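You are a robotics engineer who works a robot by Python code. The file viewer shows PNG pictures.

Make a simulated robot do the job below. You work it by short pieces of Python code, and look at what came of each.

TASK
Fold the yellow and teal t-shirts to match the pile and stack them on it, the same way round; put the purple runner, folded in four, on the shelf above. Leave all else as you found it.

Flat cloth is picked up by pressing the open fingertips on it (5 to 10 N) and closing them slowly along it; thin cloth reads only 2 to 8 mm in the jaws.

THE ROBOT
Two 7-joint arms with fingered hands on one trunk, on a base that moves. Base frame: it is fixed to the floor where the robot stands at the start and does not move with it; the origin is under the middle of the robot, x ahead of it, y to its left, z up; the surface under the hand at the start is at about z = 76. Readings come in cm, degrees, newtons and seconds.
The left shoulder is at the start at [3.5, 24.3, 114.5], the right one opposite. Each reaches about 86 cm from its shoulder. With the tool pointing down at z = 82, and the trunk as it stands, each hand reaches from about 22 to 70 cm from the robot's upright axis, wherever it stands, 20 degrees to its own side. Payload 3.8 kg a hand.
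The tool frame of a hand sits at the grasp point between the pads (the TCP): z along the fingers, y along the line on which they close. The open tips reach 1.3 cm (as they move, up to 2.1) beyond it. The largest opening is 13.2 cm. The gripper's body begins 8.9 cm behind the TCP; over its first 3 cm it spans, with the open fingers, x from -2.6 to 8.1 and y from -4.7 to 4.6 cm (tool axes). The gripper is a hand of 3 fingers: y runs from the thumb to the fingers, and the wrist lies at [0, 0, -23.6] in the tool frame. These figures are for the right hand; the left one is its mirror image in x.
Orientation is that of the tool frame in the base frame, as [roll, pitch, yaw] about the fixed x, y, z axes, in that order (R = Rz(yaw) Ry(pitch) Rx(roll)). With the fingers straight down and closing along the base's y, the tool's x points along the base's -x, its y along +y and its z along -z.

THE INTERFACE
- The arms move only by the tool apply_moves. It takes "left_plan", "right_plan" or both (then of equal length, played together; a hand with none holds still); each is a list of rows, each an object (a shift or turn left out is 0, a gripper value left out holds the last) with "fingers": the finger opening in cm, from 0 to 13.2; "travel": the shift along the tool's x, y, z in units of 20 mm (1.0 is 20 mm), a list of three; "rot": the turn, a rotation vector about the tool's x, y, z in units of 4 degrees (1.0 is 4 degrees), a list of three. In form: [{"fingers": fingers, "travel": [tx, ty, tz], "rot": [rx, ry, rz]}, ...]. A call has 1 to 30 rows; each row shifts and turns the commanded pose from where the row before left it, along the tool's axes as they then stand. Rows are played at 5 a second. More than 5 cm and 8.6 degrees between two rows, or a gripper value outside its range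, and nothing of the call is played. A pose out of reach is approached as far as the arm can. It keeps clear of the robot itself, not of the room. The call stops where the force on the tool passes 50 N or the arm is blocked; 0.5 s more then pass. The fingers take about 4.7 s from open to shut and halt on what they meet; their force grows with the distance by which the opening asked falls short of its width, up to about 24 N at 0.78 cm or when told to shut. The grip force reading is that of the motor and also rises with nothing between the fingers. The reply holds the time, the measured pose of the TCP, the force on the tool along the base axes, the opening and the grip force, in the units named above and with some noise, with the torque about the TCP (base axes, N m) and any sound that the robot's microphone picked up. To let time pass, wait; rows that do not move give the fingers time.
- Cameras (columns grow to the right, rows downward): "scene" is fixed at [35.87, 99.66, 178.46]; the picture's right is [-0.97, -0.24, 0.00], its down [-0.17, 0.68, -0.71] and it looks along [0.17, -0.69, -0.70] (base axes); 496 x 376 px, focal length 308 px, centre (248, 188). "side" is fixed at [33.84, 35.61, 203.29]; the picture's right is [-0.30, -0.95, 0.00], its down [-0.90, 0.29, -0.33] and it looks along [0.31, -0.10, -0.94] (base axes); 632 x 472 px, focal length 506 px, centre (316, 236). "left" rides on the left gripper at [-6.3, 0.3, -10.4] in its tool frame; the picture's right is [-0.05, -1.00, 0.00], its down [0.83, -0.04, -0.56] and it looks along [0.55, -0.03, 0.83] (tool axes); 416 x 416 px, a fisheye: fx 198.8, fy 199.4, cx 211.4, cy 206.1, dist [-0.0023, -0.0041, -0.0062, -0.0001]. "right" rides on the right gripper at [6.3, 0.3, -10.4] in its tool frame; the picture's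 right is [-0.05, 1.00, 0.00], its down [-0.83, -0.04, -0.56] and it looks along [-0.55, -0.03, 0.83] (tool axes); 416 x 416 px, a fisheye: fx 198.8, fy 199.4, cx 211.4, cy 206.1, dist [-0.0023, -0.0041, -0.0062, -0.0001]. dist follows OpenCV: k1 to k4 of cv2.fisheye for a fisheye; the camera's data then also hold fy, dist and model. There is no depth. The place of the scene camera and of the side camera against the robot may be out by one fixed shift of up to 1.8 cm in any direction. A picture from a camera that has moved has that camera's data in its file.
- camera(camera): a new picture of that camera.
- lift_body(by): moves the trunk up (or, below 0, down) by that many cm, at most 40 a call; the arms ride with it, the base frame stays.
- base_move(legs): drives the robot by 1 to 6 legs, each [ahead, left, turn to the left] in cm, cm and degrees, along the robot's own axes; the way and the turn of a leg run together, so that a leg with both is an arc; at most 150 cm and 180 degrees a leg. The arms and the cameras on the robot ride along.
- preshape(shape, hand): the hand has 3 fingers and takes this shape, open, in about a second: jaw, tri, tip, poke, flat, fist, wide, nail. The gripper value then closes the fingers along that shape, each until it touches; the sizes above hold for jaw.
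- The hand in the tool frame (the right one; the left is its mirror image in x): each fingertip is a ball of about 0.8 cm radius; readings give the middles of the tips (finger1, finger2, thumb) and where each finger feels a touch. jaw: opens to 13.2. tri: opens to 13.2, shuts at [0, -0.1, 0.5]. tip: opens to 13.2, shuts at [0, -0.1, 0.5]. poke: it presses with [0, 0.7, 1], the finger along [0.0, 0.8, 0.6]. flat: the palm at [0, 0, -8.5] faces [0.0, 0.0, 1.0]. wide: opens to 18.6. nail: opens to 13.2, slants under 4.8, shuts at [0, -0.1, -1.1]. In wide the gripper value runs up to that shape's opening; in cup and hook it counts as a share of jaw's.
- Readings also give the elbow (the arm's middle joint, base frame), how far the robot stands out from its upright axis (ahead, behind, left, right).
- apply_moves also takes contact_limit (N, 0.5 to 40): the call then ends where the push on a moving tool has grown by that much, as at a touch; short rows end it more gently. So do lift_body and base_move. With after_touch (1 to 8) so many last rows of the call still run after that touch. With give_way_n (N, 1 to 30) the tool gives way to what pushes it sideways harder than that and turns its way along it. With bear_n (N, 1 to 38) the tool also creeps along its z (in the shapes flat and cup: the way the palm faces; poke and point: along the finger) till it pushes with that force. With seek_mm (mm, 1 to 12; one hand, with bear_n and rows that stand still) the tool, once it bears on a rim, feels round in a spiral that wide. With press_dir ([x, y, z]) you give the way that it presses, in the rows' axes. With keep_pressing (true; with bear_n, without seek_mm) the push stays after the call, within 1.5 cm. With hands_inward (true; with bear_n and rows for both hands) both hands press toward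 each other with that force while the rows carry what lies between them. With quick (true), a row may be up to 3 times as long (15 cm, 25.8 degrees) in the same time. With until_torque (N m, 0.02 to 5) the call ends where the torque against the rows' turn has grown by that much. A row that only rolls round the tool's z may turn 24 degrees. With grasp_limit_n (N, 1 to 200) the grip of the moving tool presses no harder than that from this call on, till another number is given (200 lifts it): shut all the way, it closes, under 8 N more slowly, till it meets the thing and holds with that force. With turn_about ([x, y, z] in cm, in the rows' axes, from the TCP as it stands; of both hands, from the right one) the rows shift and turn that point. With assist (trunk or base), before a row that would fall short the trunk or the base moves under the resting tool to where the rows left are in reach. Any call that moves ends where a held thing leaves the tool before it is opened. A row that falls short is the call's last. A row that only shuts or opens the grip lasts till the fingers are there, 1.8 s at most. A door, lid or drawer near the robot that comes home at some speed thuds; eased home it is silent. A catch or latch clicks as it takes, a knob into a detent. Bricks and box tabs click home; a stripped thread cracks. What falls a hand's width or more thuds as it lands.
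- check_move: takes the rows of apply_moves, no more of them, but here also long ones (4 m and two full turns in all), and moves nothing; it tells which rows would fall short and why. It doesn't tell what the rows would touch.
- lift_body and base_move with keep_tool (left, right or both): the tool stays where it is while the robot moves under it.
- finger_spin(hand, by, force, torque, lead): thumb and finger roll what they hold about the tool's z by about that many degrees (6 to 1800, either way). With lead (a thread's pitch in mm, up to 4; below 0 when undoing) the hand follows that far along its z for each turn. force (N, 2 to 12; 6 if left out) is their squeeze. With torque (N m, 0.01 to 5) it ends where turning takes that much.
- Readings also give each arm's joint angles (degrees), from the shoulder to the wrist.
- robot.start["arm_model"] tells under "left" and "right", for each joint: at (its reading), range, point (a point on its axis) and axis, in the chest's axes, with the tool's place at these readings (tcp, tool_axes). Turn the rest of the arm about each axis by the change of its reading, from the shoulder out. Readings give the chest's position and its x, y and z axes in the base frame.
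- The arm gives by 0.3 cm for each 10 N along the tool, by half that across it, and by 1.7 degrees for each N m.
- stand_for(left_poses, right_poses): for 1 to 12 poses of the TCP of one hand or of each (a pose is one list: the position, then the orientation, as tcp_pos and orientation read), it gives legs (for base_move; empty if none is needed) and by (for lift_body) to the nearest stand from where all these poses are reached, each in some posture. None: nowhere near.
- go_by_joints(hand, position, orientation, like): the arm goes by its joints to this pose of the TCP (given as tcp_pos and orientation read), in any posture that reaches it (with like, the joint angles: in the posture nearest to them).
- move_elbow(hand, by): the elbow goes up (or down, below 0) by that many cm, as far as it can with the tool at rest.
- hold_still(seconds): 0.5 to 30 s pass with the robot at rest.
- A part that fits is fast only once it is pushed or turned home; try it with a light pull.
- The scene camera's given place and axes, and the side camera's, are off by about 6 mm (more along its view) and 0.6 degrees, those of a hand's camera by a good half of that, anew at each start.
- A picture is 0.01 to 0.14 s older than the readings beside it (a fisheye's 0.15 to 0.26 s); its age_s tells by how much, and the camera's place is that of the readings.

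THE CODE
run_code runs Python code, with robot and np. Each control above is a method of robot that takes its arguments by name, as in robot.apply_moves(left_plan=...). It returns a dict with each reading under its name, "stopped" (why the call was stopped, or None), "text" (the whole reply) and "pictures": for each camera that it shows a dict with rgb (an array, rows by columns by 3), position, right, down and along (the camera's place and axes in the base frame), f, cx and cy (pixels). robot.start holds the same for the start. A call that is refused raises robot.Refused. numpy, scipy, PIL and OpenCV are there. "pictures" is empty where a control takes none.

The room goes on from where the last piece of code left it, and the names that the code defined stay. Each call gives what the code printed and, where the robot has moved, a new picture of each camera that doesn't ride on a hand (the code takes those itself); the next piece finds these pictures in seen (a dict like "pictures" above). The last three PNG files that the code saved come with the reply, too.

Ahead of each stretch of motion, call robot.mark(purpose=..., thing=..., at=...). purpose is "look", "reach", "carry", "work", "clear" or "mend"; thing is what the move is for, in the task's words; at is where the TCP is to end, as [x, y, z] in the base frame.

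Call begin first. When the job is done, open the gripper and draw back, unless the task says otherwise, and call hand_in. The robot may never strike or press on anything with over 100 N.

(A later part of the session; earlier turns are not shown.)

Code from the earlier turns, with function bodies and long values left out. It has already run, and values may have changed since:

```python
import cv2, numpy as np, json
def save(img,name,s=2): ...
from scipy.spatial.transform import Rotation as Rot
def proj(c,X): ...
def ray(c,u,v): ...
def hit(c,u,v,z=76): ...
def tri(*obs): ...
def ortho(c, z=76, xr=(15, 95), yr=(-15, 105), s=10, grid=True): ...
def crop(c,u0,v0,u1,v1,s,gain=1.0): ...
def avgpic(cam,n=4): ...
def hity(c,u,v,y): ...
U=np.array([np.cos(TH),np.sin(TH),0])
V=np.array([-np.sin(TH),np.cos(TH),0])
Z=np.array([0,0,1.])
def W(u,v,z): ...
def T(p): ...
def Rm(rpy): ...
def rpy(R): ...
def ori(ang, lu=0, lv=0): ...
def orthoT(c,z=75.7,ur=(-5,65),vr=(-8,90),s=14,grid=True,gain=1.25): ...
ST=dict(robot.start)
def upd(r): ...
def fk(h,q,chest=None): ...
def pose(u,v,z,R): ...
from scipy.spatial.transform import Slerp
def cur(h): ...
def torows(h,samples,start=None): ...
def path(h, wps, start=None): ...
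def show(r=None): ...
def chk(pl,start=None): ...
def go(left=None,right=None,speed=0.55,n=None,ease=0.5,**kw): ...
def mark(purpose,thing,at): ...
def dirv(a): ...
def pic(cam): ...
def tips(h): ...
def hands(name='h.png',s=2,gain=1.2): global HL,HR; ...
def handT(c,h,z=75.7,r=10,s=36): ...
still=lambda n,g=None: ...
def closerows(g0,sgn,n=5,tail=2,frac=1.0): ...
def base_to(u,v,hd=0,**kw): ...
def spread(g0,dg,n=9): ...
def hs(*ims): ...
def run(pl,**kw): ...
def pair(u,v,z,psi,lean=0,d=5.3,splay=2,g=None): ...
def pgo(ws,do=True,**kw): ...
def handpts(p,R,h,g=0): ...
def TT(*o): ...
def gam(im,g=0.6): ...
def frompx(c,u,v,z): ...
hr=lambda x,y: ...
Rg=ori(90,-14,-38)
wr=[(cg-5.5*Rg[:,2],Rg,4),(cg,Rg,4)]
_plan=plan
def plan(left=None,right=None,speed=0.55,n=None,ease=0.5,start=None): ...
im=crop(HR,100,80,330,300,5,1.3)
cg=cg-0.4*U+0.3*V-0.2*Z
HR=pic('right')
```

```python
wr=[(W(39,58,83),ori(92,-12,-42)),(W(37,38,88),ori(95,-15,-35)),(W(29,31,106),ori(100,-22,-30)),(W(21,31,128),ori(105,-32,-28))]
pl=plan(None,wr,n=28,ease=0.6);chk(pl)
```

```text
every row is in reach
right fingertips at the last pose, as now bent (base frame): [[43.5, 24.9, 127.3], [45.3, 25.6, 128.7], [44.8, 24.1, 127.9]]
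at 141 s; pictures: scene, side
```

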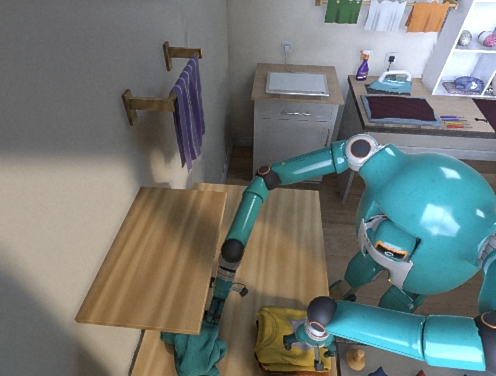

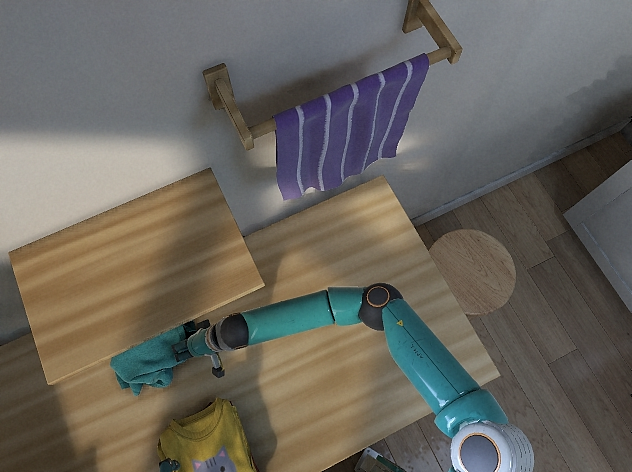

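```python
mark('carry','teal t-shirt',W(21,31,128))
r=run(pl);show()
if not r['stopped']:
    r=base_to(-27,27,0,keep_tool='right');show()
hands()
c=pic('scene');save(gam(crop(c,190,90,350,300,6,1.2),0.75),'a.png',1)
```

```text
left uvz [ 9.6 75.1 88. ] ang -179 lean u -0 v 2 gap 8.46 grip 0.0 F [-0.1, 0.1, 0.2] elb [-15.  85. 127.] q [121, 47, -115, 96, -68, 56, 27]
right uvz [ 20.9  31.2 128.1] ang 111 lean u -35 v -31 gap 0.54 grip 24.5 F [-0.2, 0.1, -0.4] elb [  3.  -5. 131.] q [87, 131, -18, 127, 125, -80, -28]
t 147.0 stopped None base [-24.1  38.6] 35.7 chest [-23.3  39.2 115.1]
leg [ -6.4 -10.3 -35.7] None
left uvz [19.6 53.7 87.9] ang 160 lean u 1 v 2 gap 8.46 grip 0.0 F [0.0, -0.1, 0.3] elb [  1.  72. 127.] q [121, 47, -115, 96, -68, 56, 27]
right uvz [ 20.9  31.4 128.1] ang 111 lean u -35 v -31 gap 0.54 grip 23.6 F [-0.3, 0.0, -0.1] elb [ -6.  -5. 142.] q [10, 147, 43, 108, 133, -53, -36]
t 151.4 stopped None base [-25.5  31.7] 14.7 chest [-24.   31.9 115.2]
at 152 s; pictures: scene, side, h.png, a.png
```

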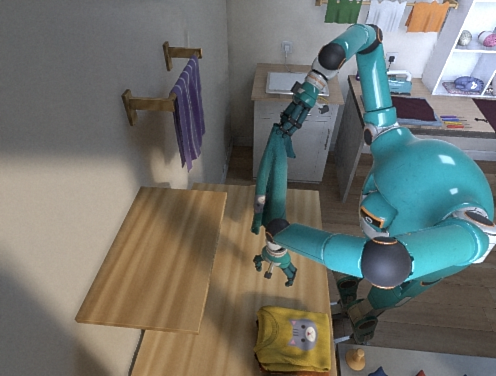

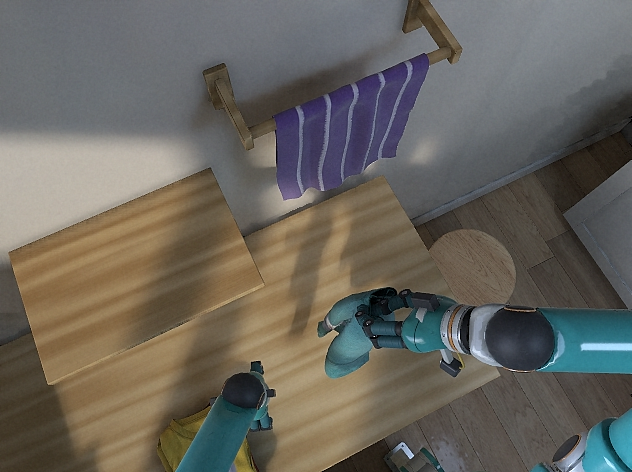

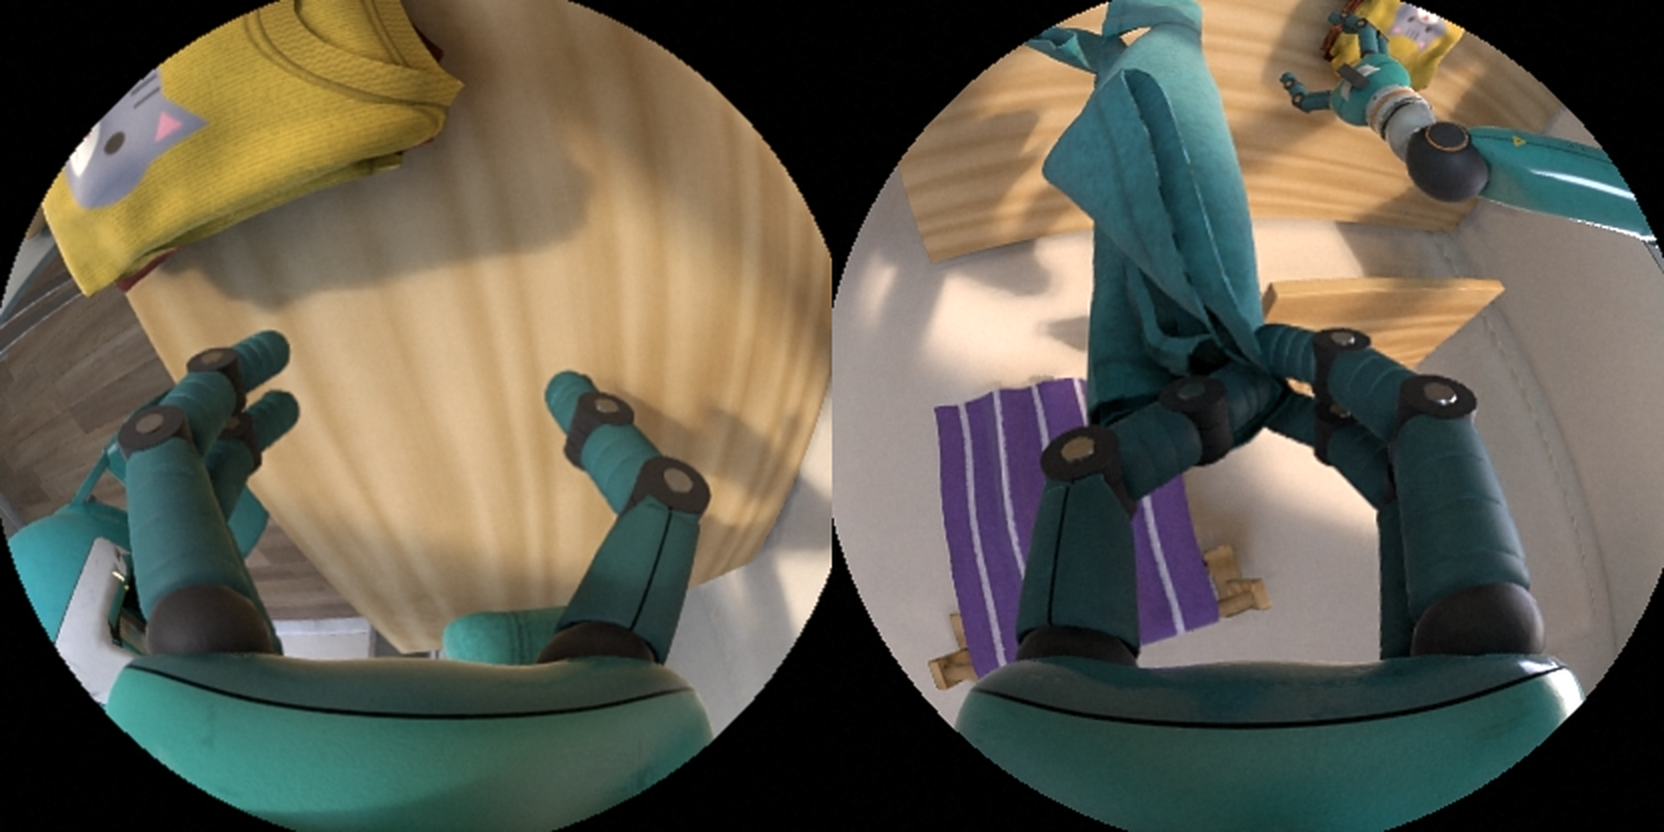

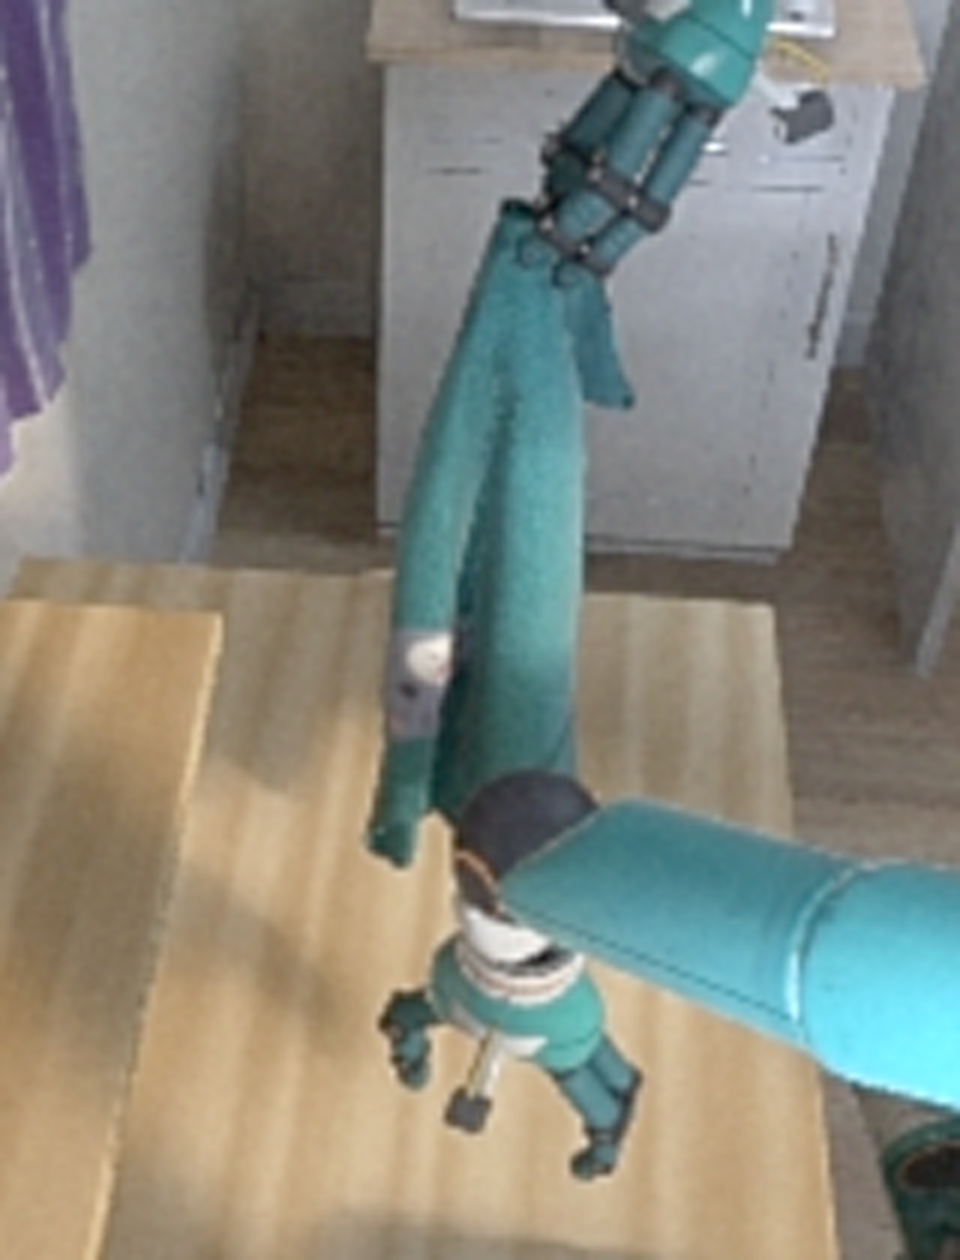

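```python
c=avgpic('scene',6);s=avgpic('side',6);HR=avgpic('right',4)
print('A',TT((c,295,157.2),(HR,149,34.5)))
print('A2',TT((c,295,157.2),(HR,106.5,86)))
save(gam(crop(HR,80,0,260,230,5,1.2),0.7),'a.png',1)
save(gam(crop(s,300,270,480,400,7,1.3),0.7),'b.png',1)
save(gam(crop(c,245,110,315,240,9,1.2),0.75),'c.png',1)
```

```text
A (array([ 15.9,  28.7, 116.8]), [0.2, 0.2])
A2 (array([ 17.6,  26.8, 117.3]), [2.21, 2.21])
at 152 s; pictures: a.png, b.png, c.png
```

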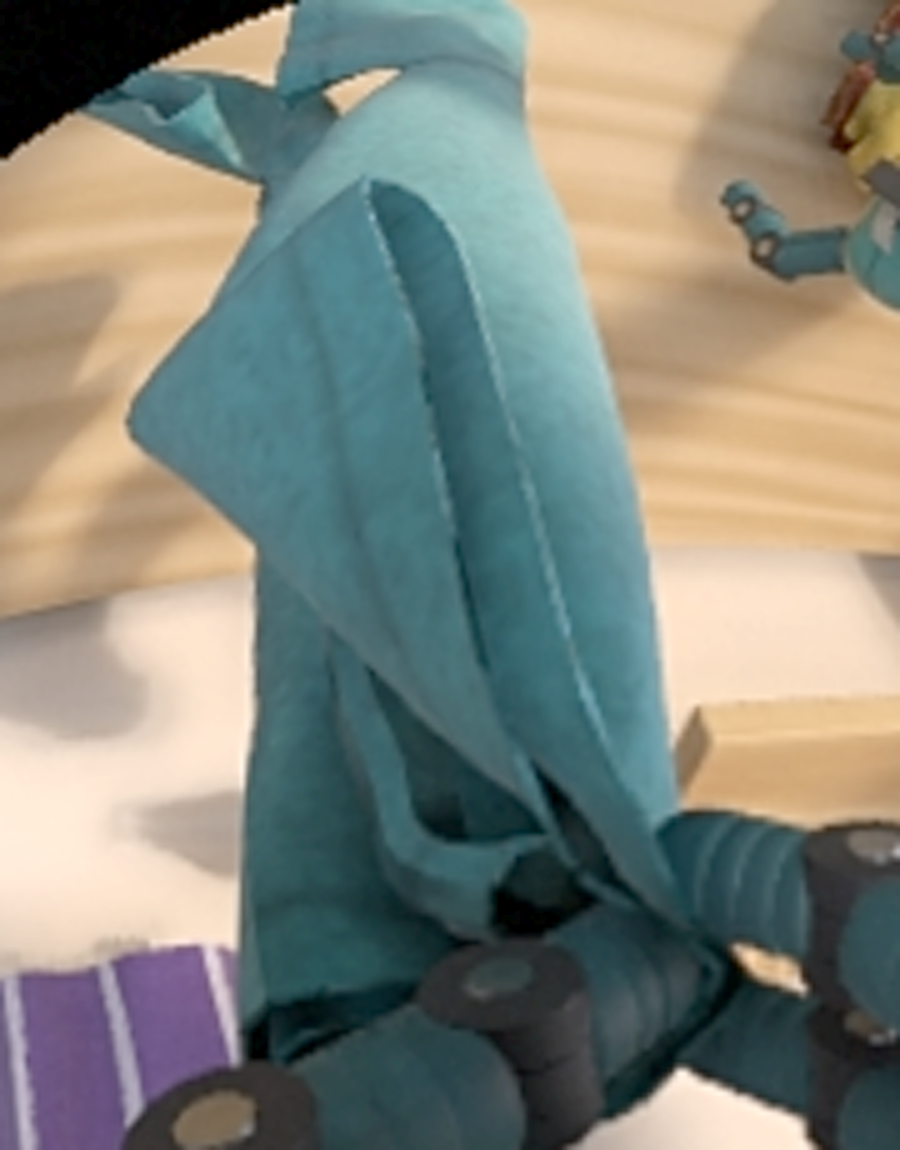

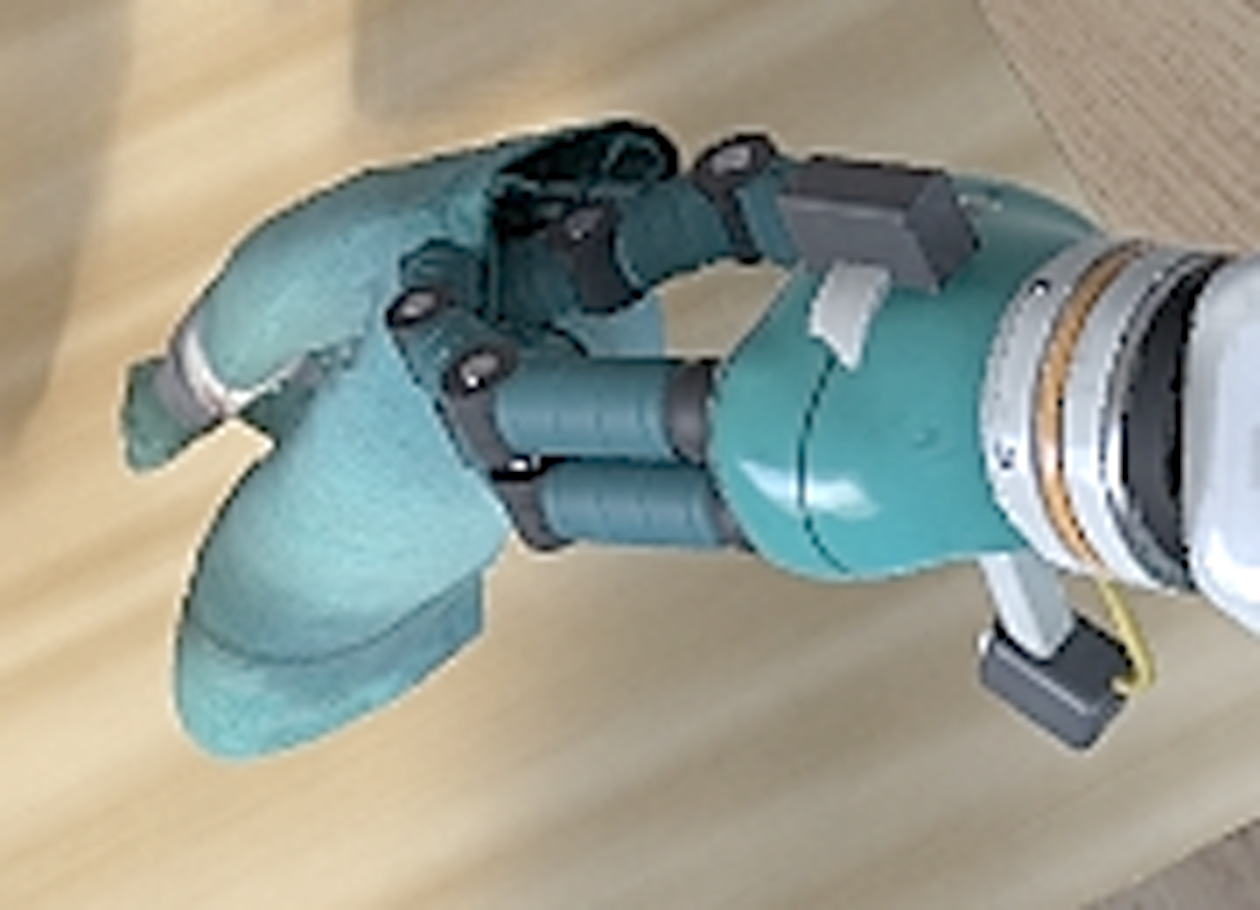

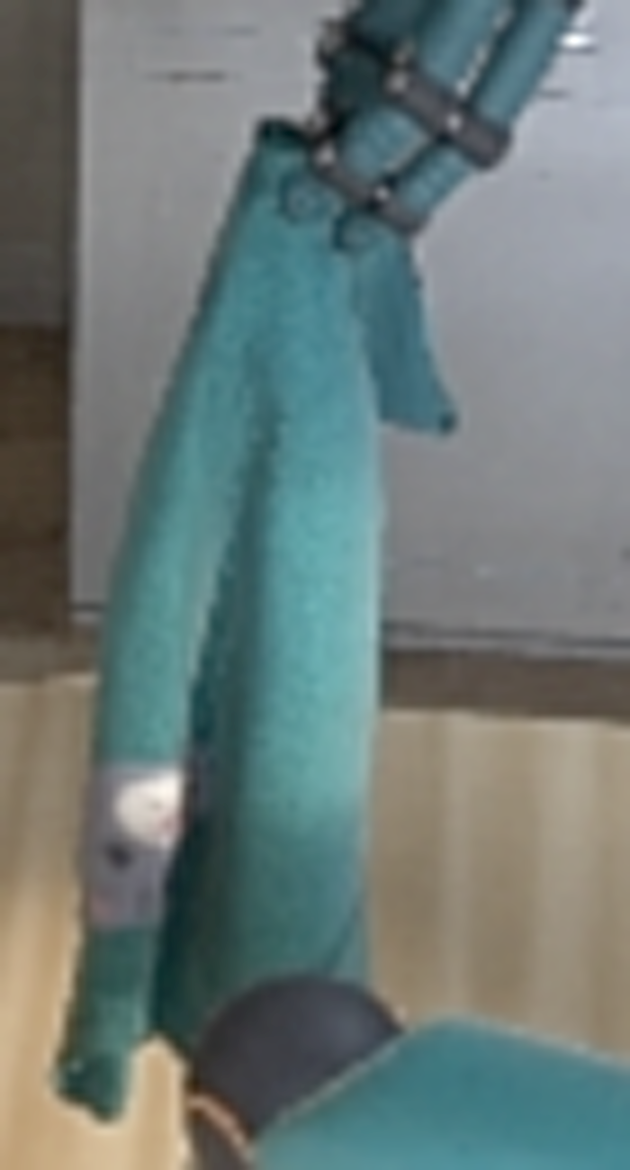

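```python
def unit(a): return a/np.linalg.norm(a)
def Tv(d): return np.array([d@U,d@V,d[2]]).round(2)
A=W(15.9,28.7,116.8)
# hem direction near the corner: point on the hem edge ray, in line with the pinch
hd=unit(cur('right')[0]-A)
def onplane(c,u,v,P0,n):
    d=ray(c,u,v);t=((P0-c['position'])@n)/(d@n);return c['position']+t*d
for px in [(106.5,86),(130,60),(140,47)]:
    X=onplane(HR,*px,A,hd);print(T(X).round(1),Tv(unit(X-A)),np.linalg.norm(X-A).round(1))
print('seam pt',TT((HR,132,55),(c,245+385/9,110+420/9)))
X=onplane(HR,106.5,86,A,hd);sd=unit(X-A)
RA=np.stack([hd,np.cross(sd,hd),sd],1);print('n',Tv(RA[:,1]))
gA=A+2.2*hd+2.0*sd
wl=[(W(10,50,100),ori(170,-15,35),5),(gA-9*sd,RA,5)]
print(T(gA-9*sd),T(gA-32.6*sd))
chk(plan(wl+[(gA,RA,5)],None,n=25))
```

```text
[ 21.3  25.6 115.1] [ 0.84 -0.48 -0.26] 6.4
[ 18.3  27.7 116. ] [ 0.88 -0.38 -0.3 ] 2.8
[ 16.9  28.3 116.4] [ 0.88 -0.35 -0.31] 1.1
seam pt (array([ 18. ,  27.8, 116. ]), [0.24, 0.24])
n [-0.37 -0.85  0.37]
[ 10.89455526  32.50373813 120.58379429] [ -8.92315916  43.75612721 126.71583595]
left hand would fall short: row 15, 16, 17, 18, 19, 20, 21 (row 15: joint 4 at its end (1 is at the shoulder); short by 1.1 cm and 4.0 degrees; another posture of the arm reaches the last pose; with assist the robot looks for a place from which the rows are in reach)
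left fingertips at the last pose, as now bent (base frame): [[41.3, 16.1, 118.9], [42.2, 16.9, 121.0], [44.1, 25.8, 116.2]]
at 152 s; pictures: scene, side
```

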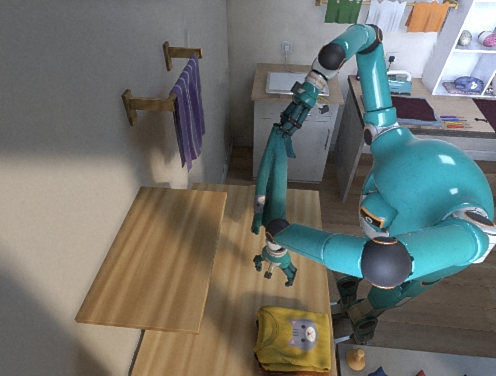

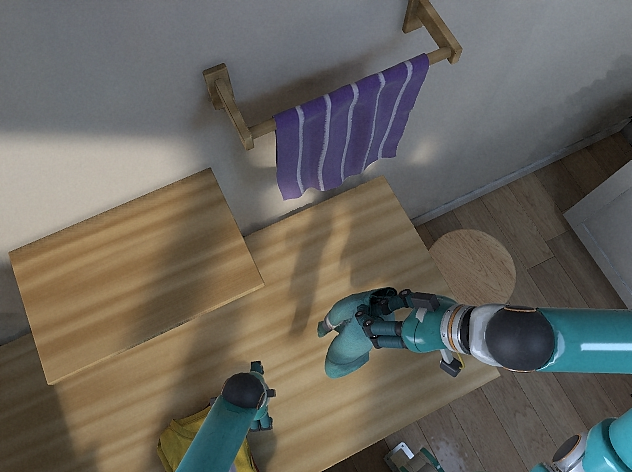

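```python
pr,Rr=cur('right');Q=Rot.from_rotvec(np.radians(-35)*Z).as_matrix();pr2=W(23,27,125.5)
tf=lambda X:pr2+Q@(X-pr)
A2=tf(A);RA2=Q@RA;gA=A2+1.7*RA2[:,0]+1.5*RA2[:,2]
print(T(A2),T(gA-7*RA2[:,2]),T(gA-30.6*RA2[:,2]))
pre=gA-7*RA2[:,2]
Rmid=Slerp([0,1],Rot.from_matrix([cur('left')[1],RA2]))(0.5).as_matrix()
wl=[(W(15,47,101),Rmid,3.5),(pre,RA2,3.5)];wr=[((pr+pr2)/2,Rot.from_rotvec(np.radians(-17)*Z).as_matrix()@Rr),(pr2,Q@Rr)]
pl=plan(wl,wr,n=18,ease=0.7);chk(pl)
chk(plan(wl+[(gA,RA2,3.5)],wr+[(pr2,Q@Rr)],n=22))
```

```text
[ 17.35135916  27.68258185 114.2       ] [ 15.83122105  32.388073   117.14746216] [  6.051605    52.97246454 123.27950381]
every row is in reach
left fingertips at the last pose, as now bent (base frame): [[35.4, 21.5, 117.8], [36.5, 21.6, 119.9], [43.2, 27.7, 115.1]]
right fingertips at the last pose, as now bent (base frame): [[46.6, 21.6, 124.7], [48.4, 21.2, 126.1], [47.2, 20.3, 125.3]]
every row is in reach
left fingertips at the last pose, as now bent (base frame): [[39.1, 15.9, 116.0], [40.3, 16.0, 118.1], [47.0, 22.1, 113.3]]
right fingertips at the last pose, as now bent (base frame): [[46.6, 21.6, 124.7], [48.4, 21.2, 126.1], [47.2, 20.3, 125.4]]
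at 152 s; pictures: scene, side
```

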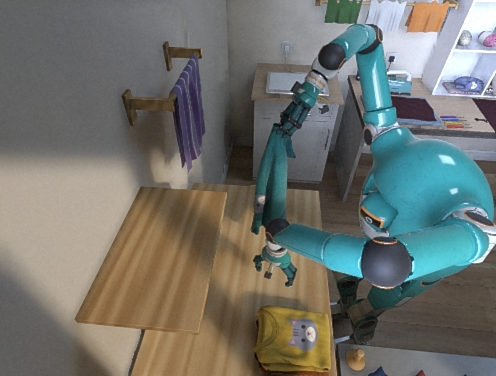

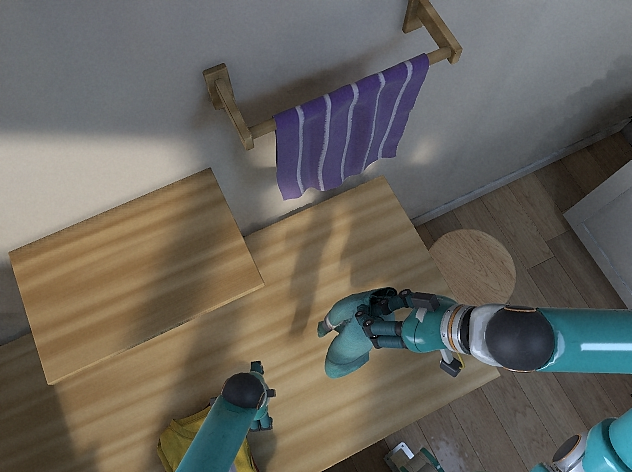

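```python
mark('reach','teal t-shirt',gA)
r=run(pl);r=upd(robot.hold_still(seconds=1.0));show()
def overlay(c,h,p,R,g,box,s=5,gain=1.2):
    im=crop(c,*box,s,gain);sx=1
    for t,col in(((1.2,g/2+0.8,0.45),(0,0,255)),((-1.2,g/2+0.8,0.45),(0,0,255)),((0,-g/2-0.8,0.45),(255,0,0)),((0,0,0.3),(255,255,0))):
        X=p+R@np.array(t);q=proj(c,X);rad=0.8*c['f']/np.linalg.norm(X-c['position'])*s
        cv2.circle(im,(int((q[0]-box[0]+0.5)*s),int((q[1]-box[1]+0.5)*s)),int(rad if col!=(255,255,0) else 4),col,1)
    return gam(im,0.75)
HL=avgpic('left',3);HR=avgpic('right',3);c=avgpic('scene',4)
save(overlay(HL,'left',gA,RA2,3.5,(100,40,330,280)),'a.png',1)
save(overlay(HR,'left',gA,RA2,3.5,(70,0,300,200)),'b.png',1)
save(overlay(c,'left',gA,RA2,3.5,(240,100,340,240),8),'c.png',1)
```

```text
left uvz [ 15.8  32.5 117.1] ang -148 lean u -58 v 73 gap 3.53 grip 0.1 F [-0.1, 1.0, 2.1] elb [ -8.  78. 131.] q [127, 67, -97, 128, -22, -3, 64]
right uvz [ 23.   27.  125.4] ang 76 lean u -42 v -6 gap 0.5 grip 24.0 F [-0.3, 0.2, -0.4] elb [ -1.  -3. 141.] q [-6, 147, 64, 111, 106, -77, 12]
t 156.8 stopped None base [-25.5  31.7] 14.7 chest [-24.   31.9 115.2]
at 157 s; pictures: scene, side, a.png, b.png, c.png
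```

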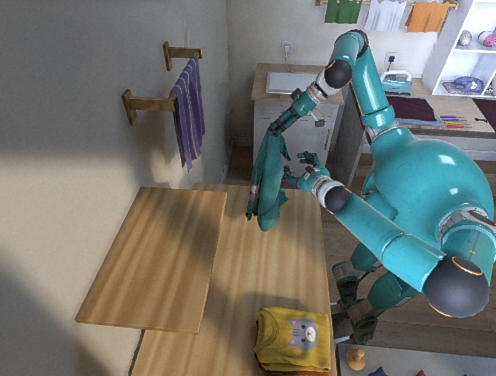

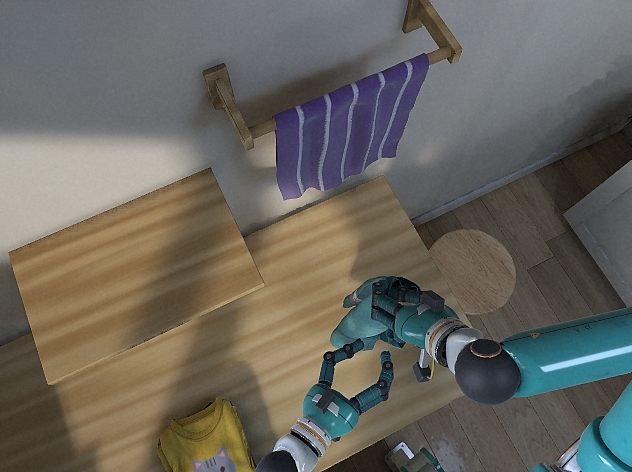

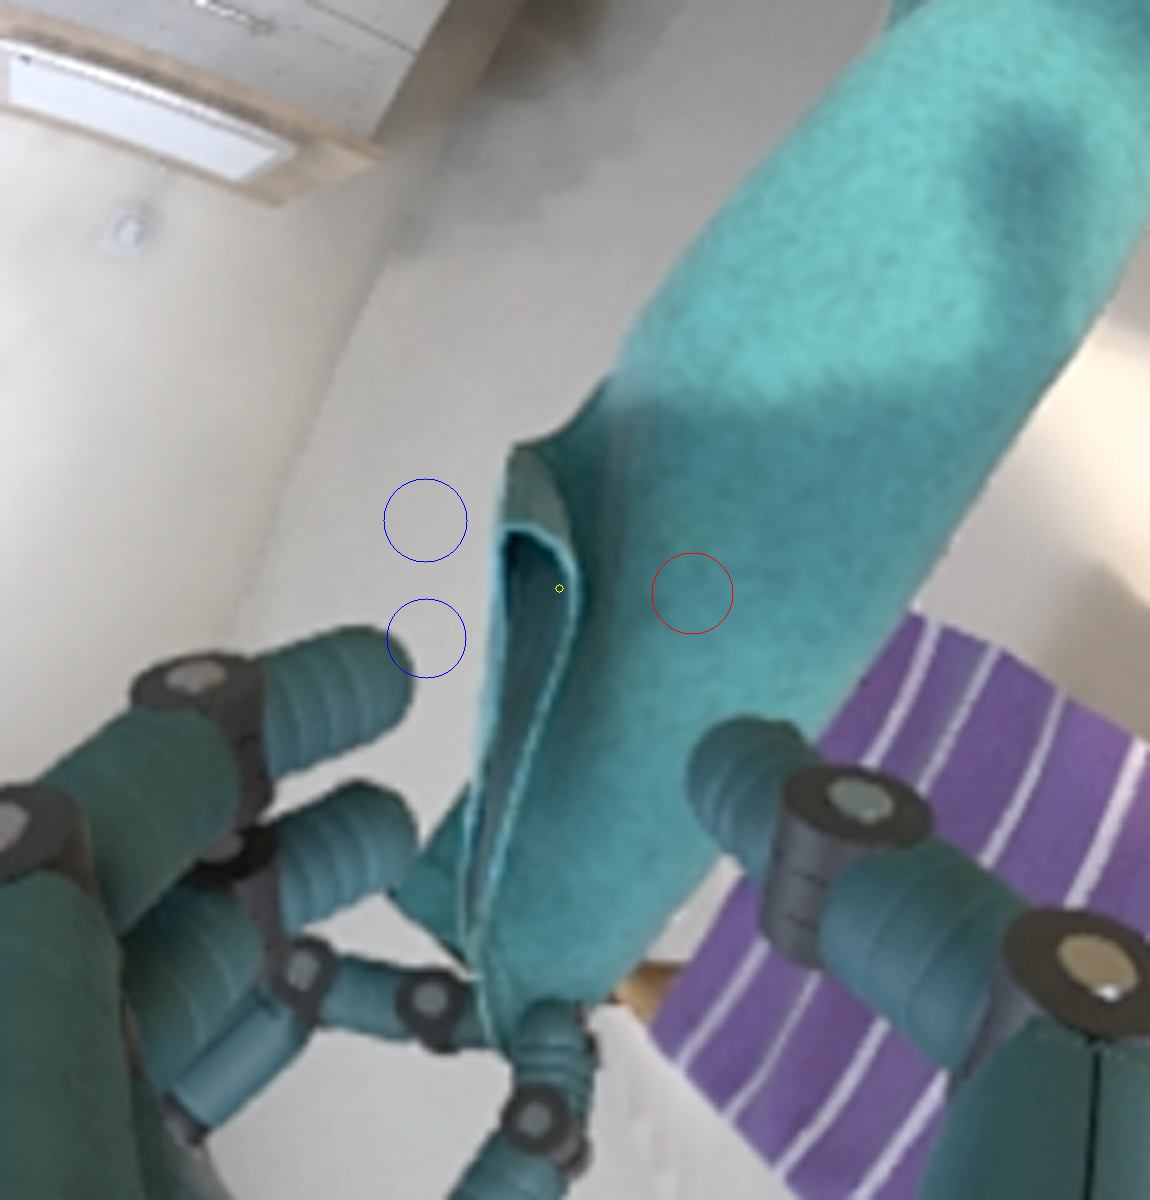

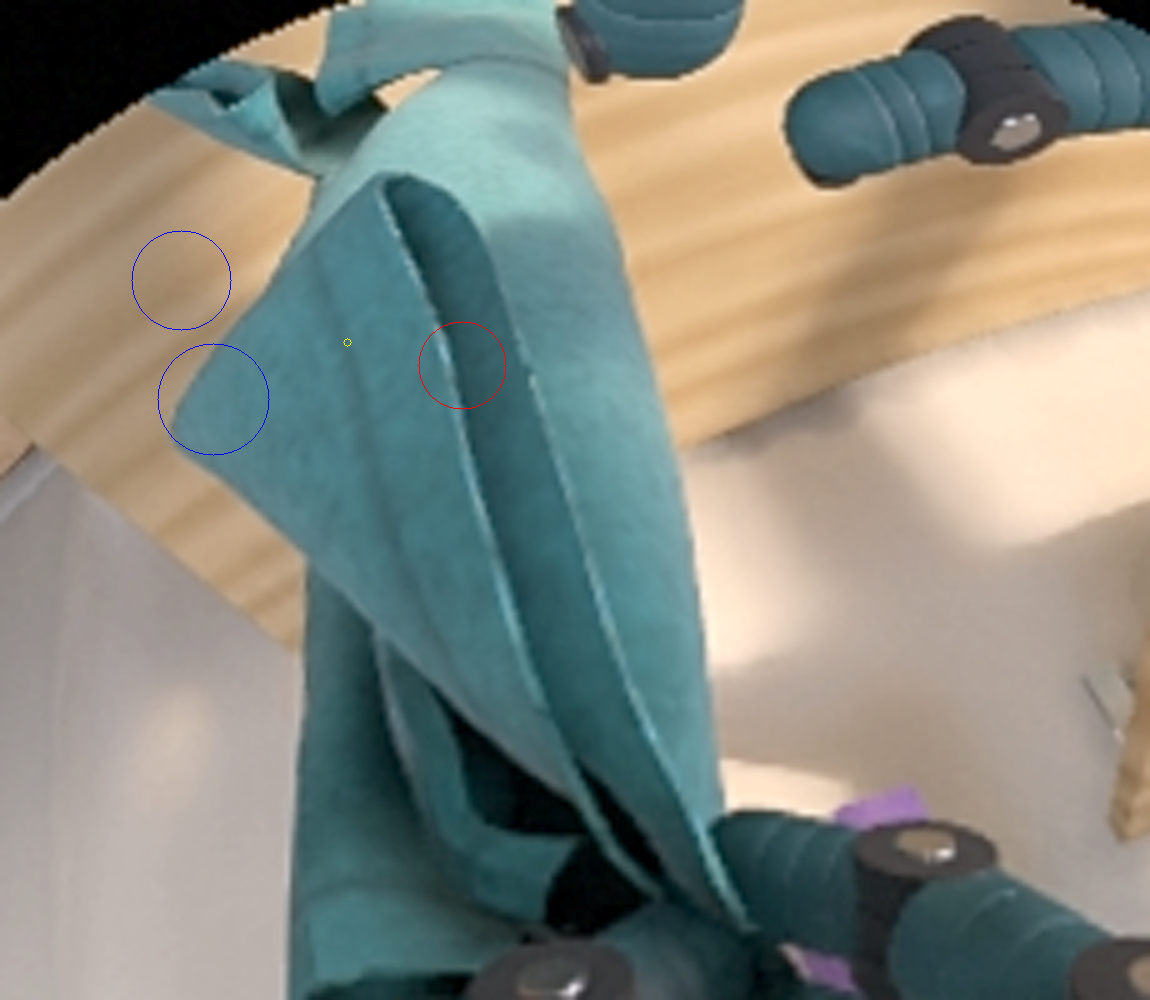

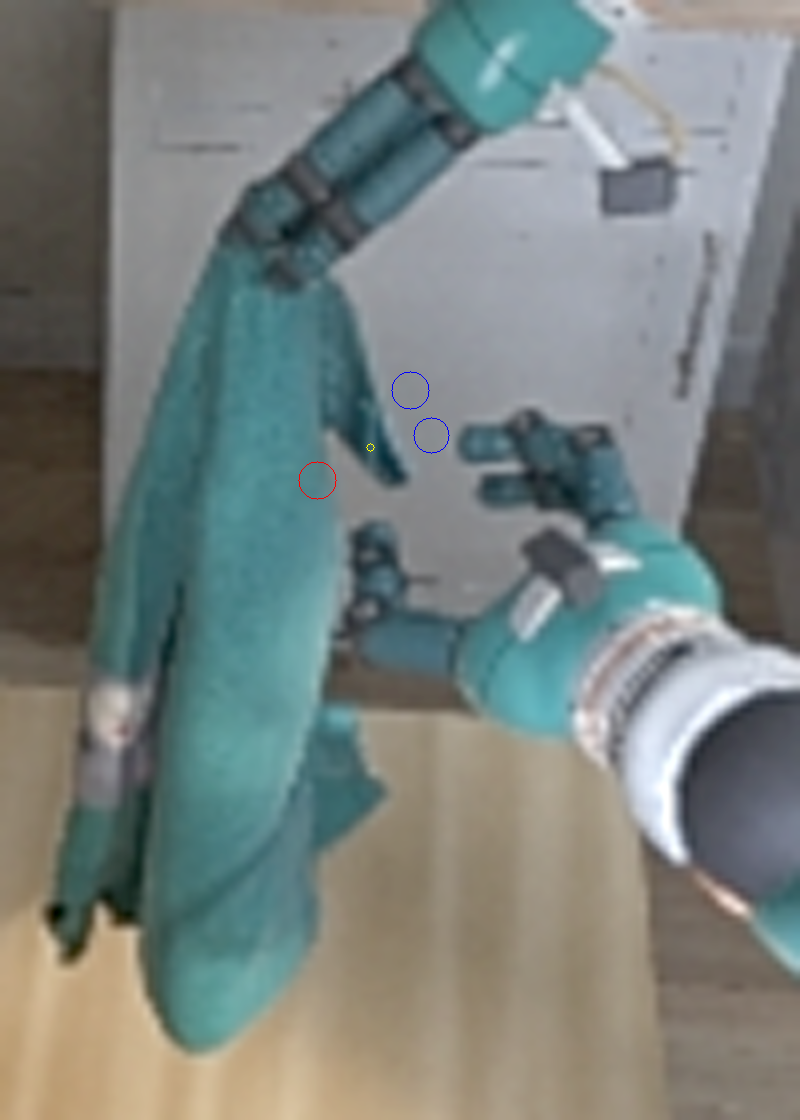

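```python
x,e=tri((HL,100+508/5-0.5,40+532/5-0.5),(HR,70+385/5-0.5,178/5-0.5),(c,240+403/8-0.5,100+480/8-0.5));print(T(x),e,RA2.T@(x-gA))
gA=gA+0.35*RA2[:,1]
r=go([(gA,RA2,2.9)],None,n=7,ease=0.8);show()
HL=pic('left');HR=pic('right')
save(hs(gam(crop(HL,100,80,330,280,4,1.2),0.75),gam(crop(HR,70,0,300,200,4,1.2),0.75)),'a.png',1)
```

```text
[ 16.98674351  27.41259829 114.7       ] [0.42, 0.33, 0.49] [-1.40164232  0.60394199 -1.54552435]
left uvz [ 18.5  26.  115.6] ang -149 lean u -58 v 74 gap 3.02 grip 0.0 F [0.0, 1.3, 2.2] elb [ -2.  73. 131.] q [128, 53, -98, 121, -19, -10, 64]
right uvz [ 22.9  27.  125.4] ang 76 lean u -42 v -6 gap 0.5 grip 24.1 F [-0.3, 0.2, -0.4] elb [ -1.  -3. 141.] q [-6, 147, 64, 111, 106, -77, 12]
t 158.5 stopped None base [-25.5  31.7] 14.7 chest [-24.   31.9 115.2]
at 159 s; pictures: scene, side, a.png
```

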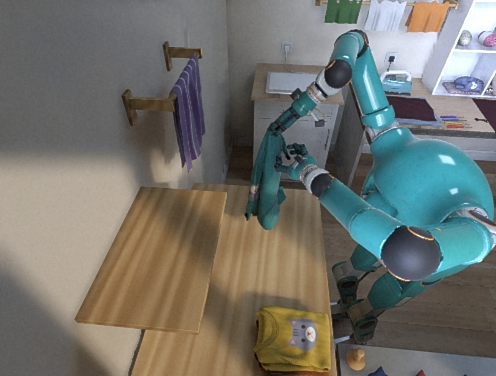

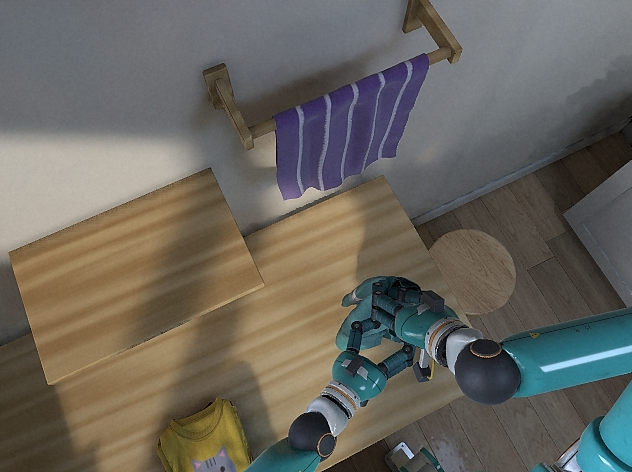

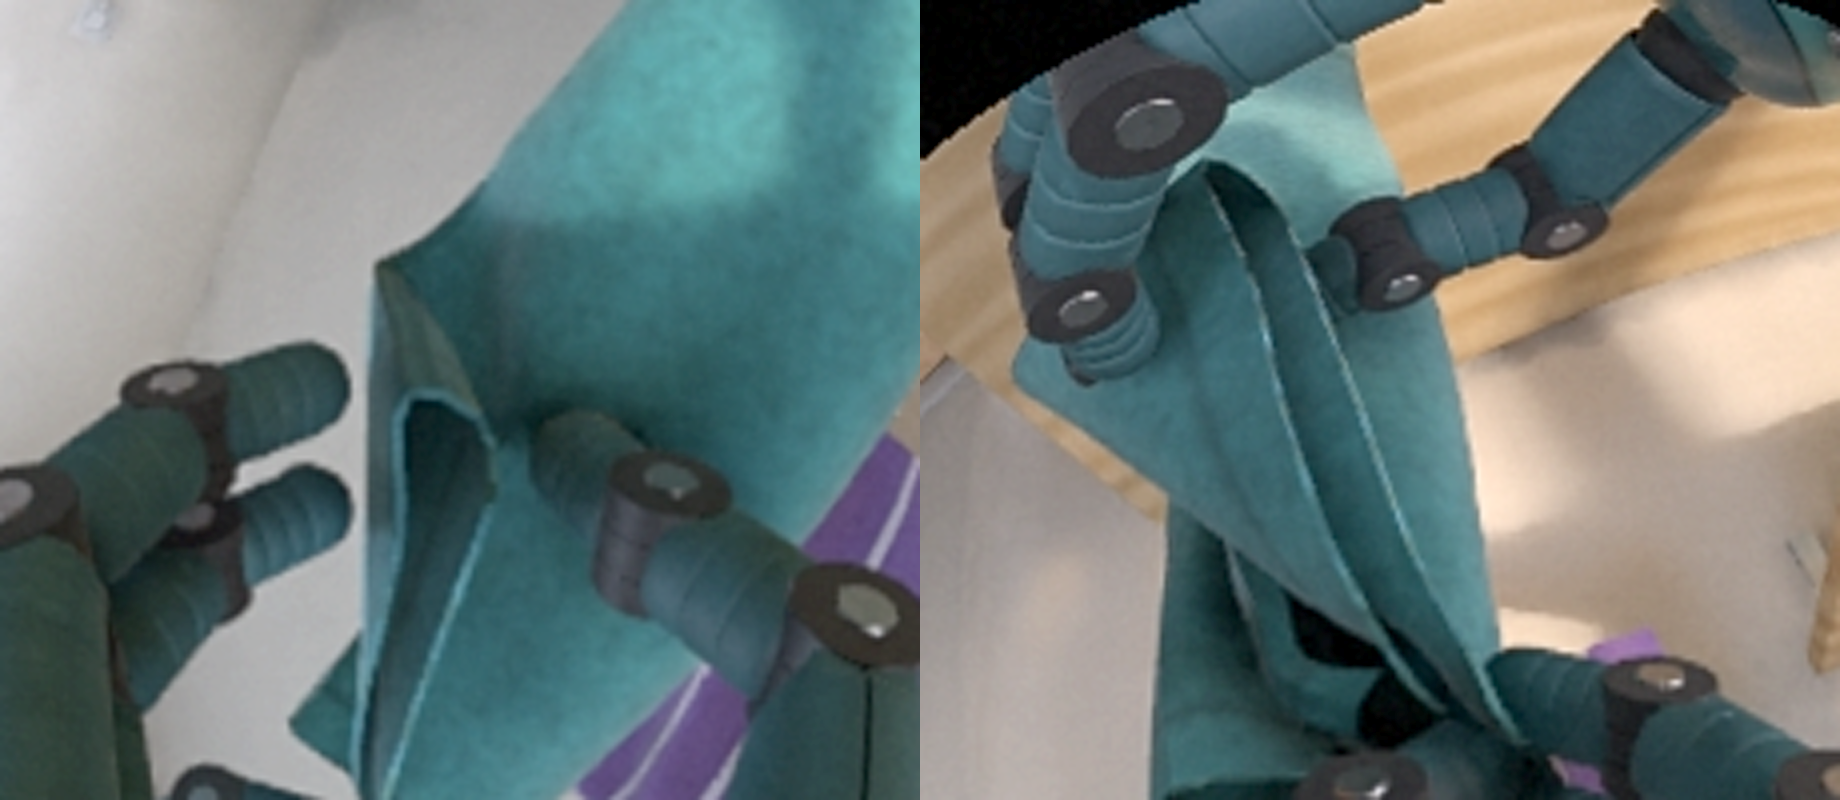

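```python
r=upd(robot.apply_moves(left_plan=[{'fingers':float(g)} for g in (2.3,1.7,1.1,0.5,0,0,0)]));show()
HL=pic('left');save(gam(crop(HL,100,80,330,280,4,1.2),0.75),'a.png',1)
pr,Rr=cur('right');pl_,Rl=cur('left')
wr=[(pr-5*Rr[:,2]-1*V,Rr,4.5),(W(16,14,126),ori(110,-40,-20),4.5),(W(17,6,110),ori(160,-30,-45),3.5)]
wl=[(pl_+0.3*Z,Rl),(W(21,31,122),Slerp([0,1],Rot.from_matrix([Rl,ori(170,-32,5)]))(0.45).as_matrix()),(W(24,33,131),ori(170,-32,5))]
pl=plan(wl,wr,n=24,ease=0.5);chk(pl)
```

```text
left uvz [ 18.5  26.  115.6] ang -149 lean u -58 v 74 gap 0.76 grip 24.2 F [-0.1, 1.2, 2.5] elb [ -2.  73. 131.] q [128, 53, -98, 121, -19, -10, 64]
right uvz [ 23.   27.  125.4] ang 76 lean u -42 v -6 gap 0.5 grip 23.7 F [-0.3, 0.1, -0.4] elb [ -1.  -3. 141.] q [-6, 147, 64, 111, 106, -77, 12]
t 163.5 stopped None base [-25.5  31.7] 14.7 chest [-24.   31.9 115.2]
every row is in reach
left fingertips at the last pose, as now bent (base frame): [[46.9, 28.0, 130.3], [46.8, 25.6, 130.3], [47.7, 26.8, 131.2]]
right fingertips at the last pose, as now bent (base frame): [[43.9, -1.3, 108.8], [43.9, 0.2, 110.7], [44.8, -1.1, 110.2]]
at 164 s; pictures: scene, side, a.png
```

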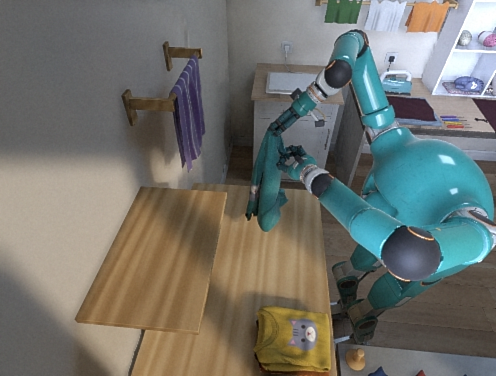

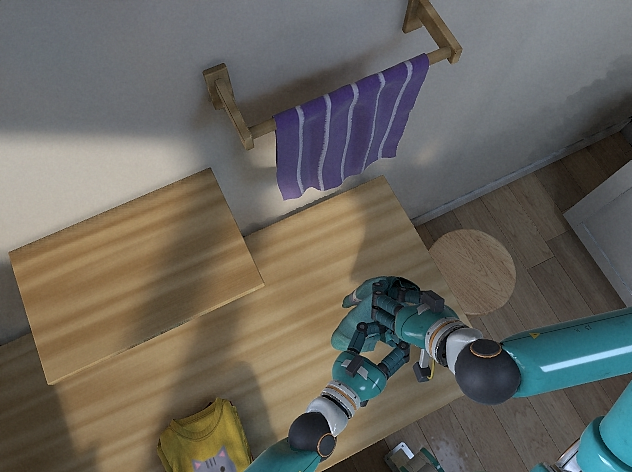

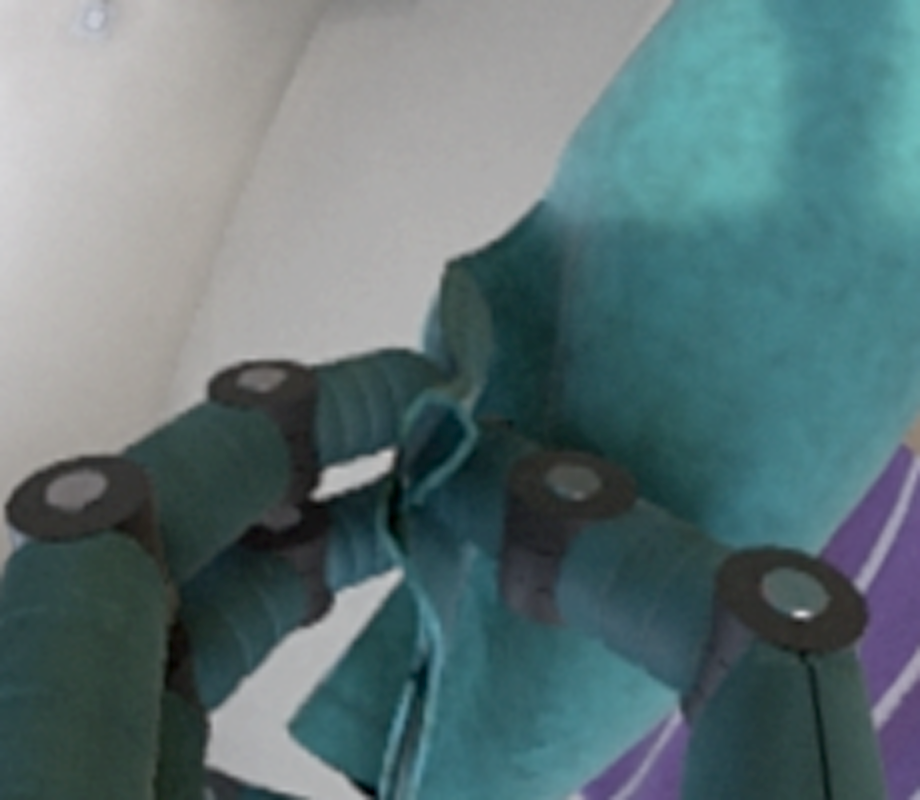

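```python
mark('work','teal t-shirt',W(24,33,131))
r=upd(robot.apply_moves(right_plan=still(4,4.5)))
pl=plan(wl,wr,n=24,ease=0.5)
r=run(pl)
r=upd(robot.hold_still(seconds=1.0));show()
HR=avgpic('right',3);c=avgpic('scene',4);s=avgpic('side',3);HL=pic('left')
save(hs(gam(crop(HL,0,0,416,416,2,1.2),0.75),gam(crop(HR,0,0,416,416,2,1.2),0.75)),'a.png',1)
save(gam(crop(c,210,80,350,260,7,1.2),0.75),'b.png',1)
```

```text
left uvz [ 23.9  33.  131.1] ang 170 lean u -32 v 5 gap 0.68 grip 23.9 F [-0.2, 0.4, 0.1] elb [ -6.  58. 143.] q [157, 34, -93, 71, -62, 78, 46]
right uvz [ 17.    6.  110.1] ang 155 lean u -37 v -49 gap 3.31 grip 0.1 F [-0.6, 0.0, 0.4] elb [-10. -20. 101.] q [1, 61, 59, 132, 108, -87, -114]
t 171.8 stopped None base [-25.5  31.7] 14.7 chest [-24.   31.9 115.2]
at 172 s; pictures: scene, side, a.png, b.png
```

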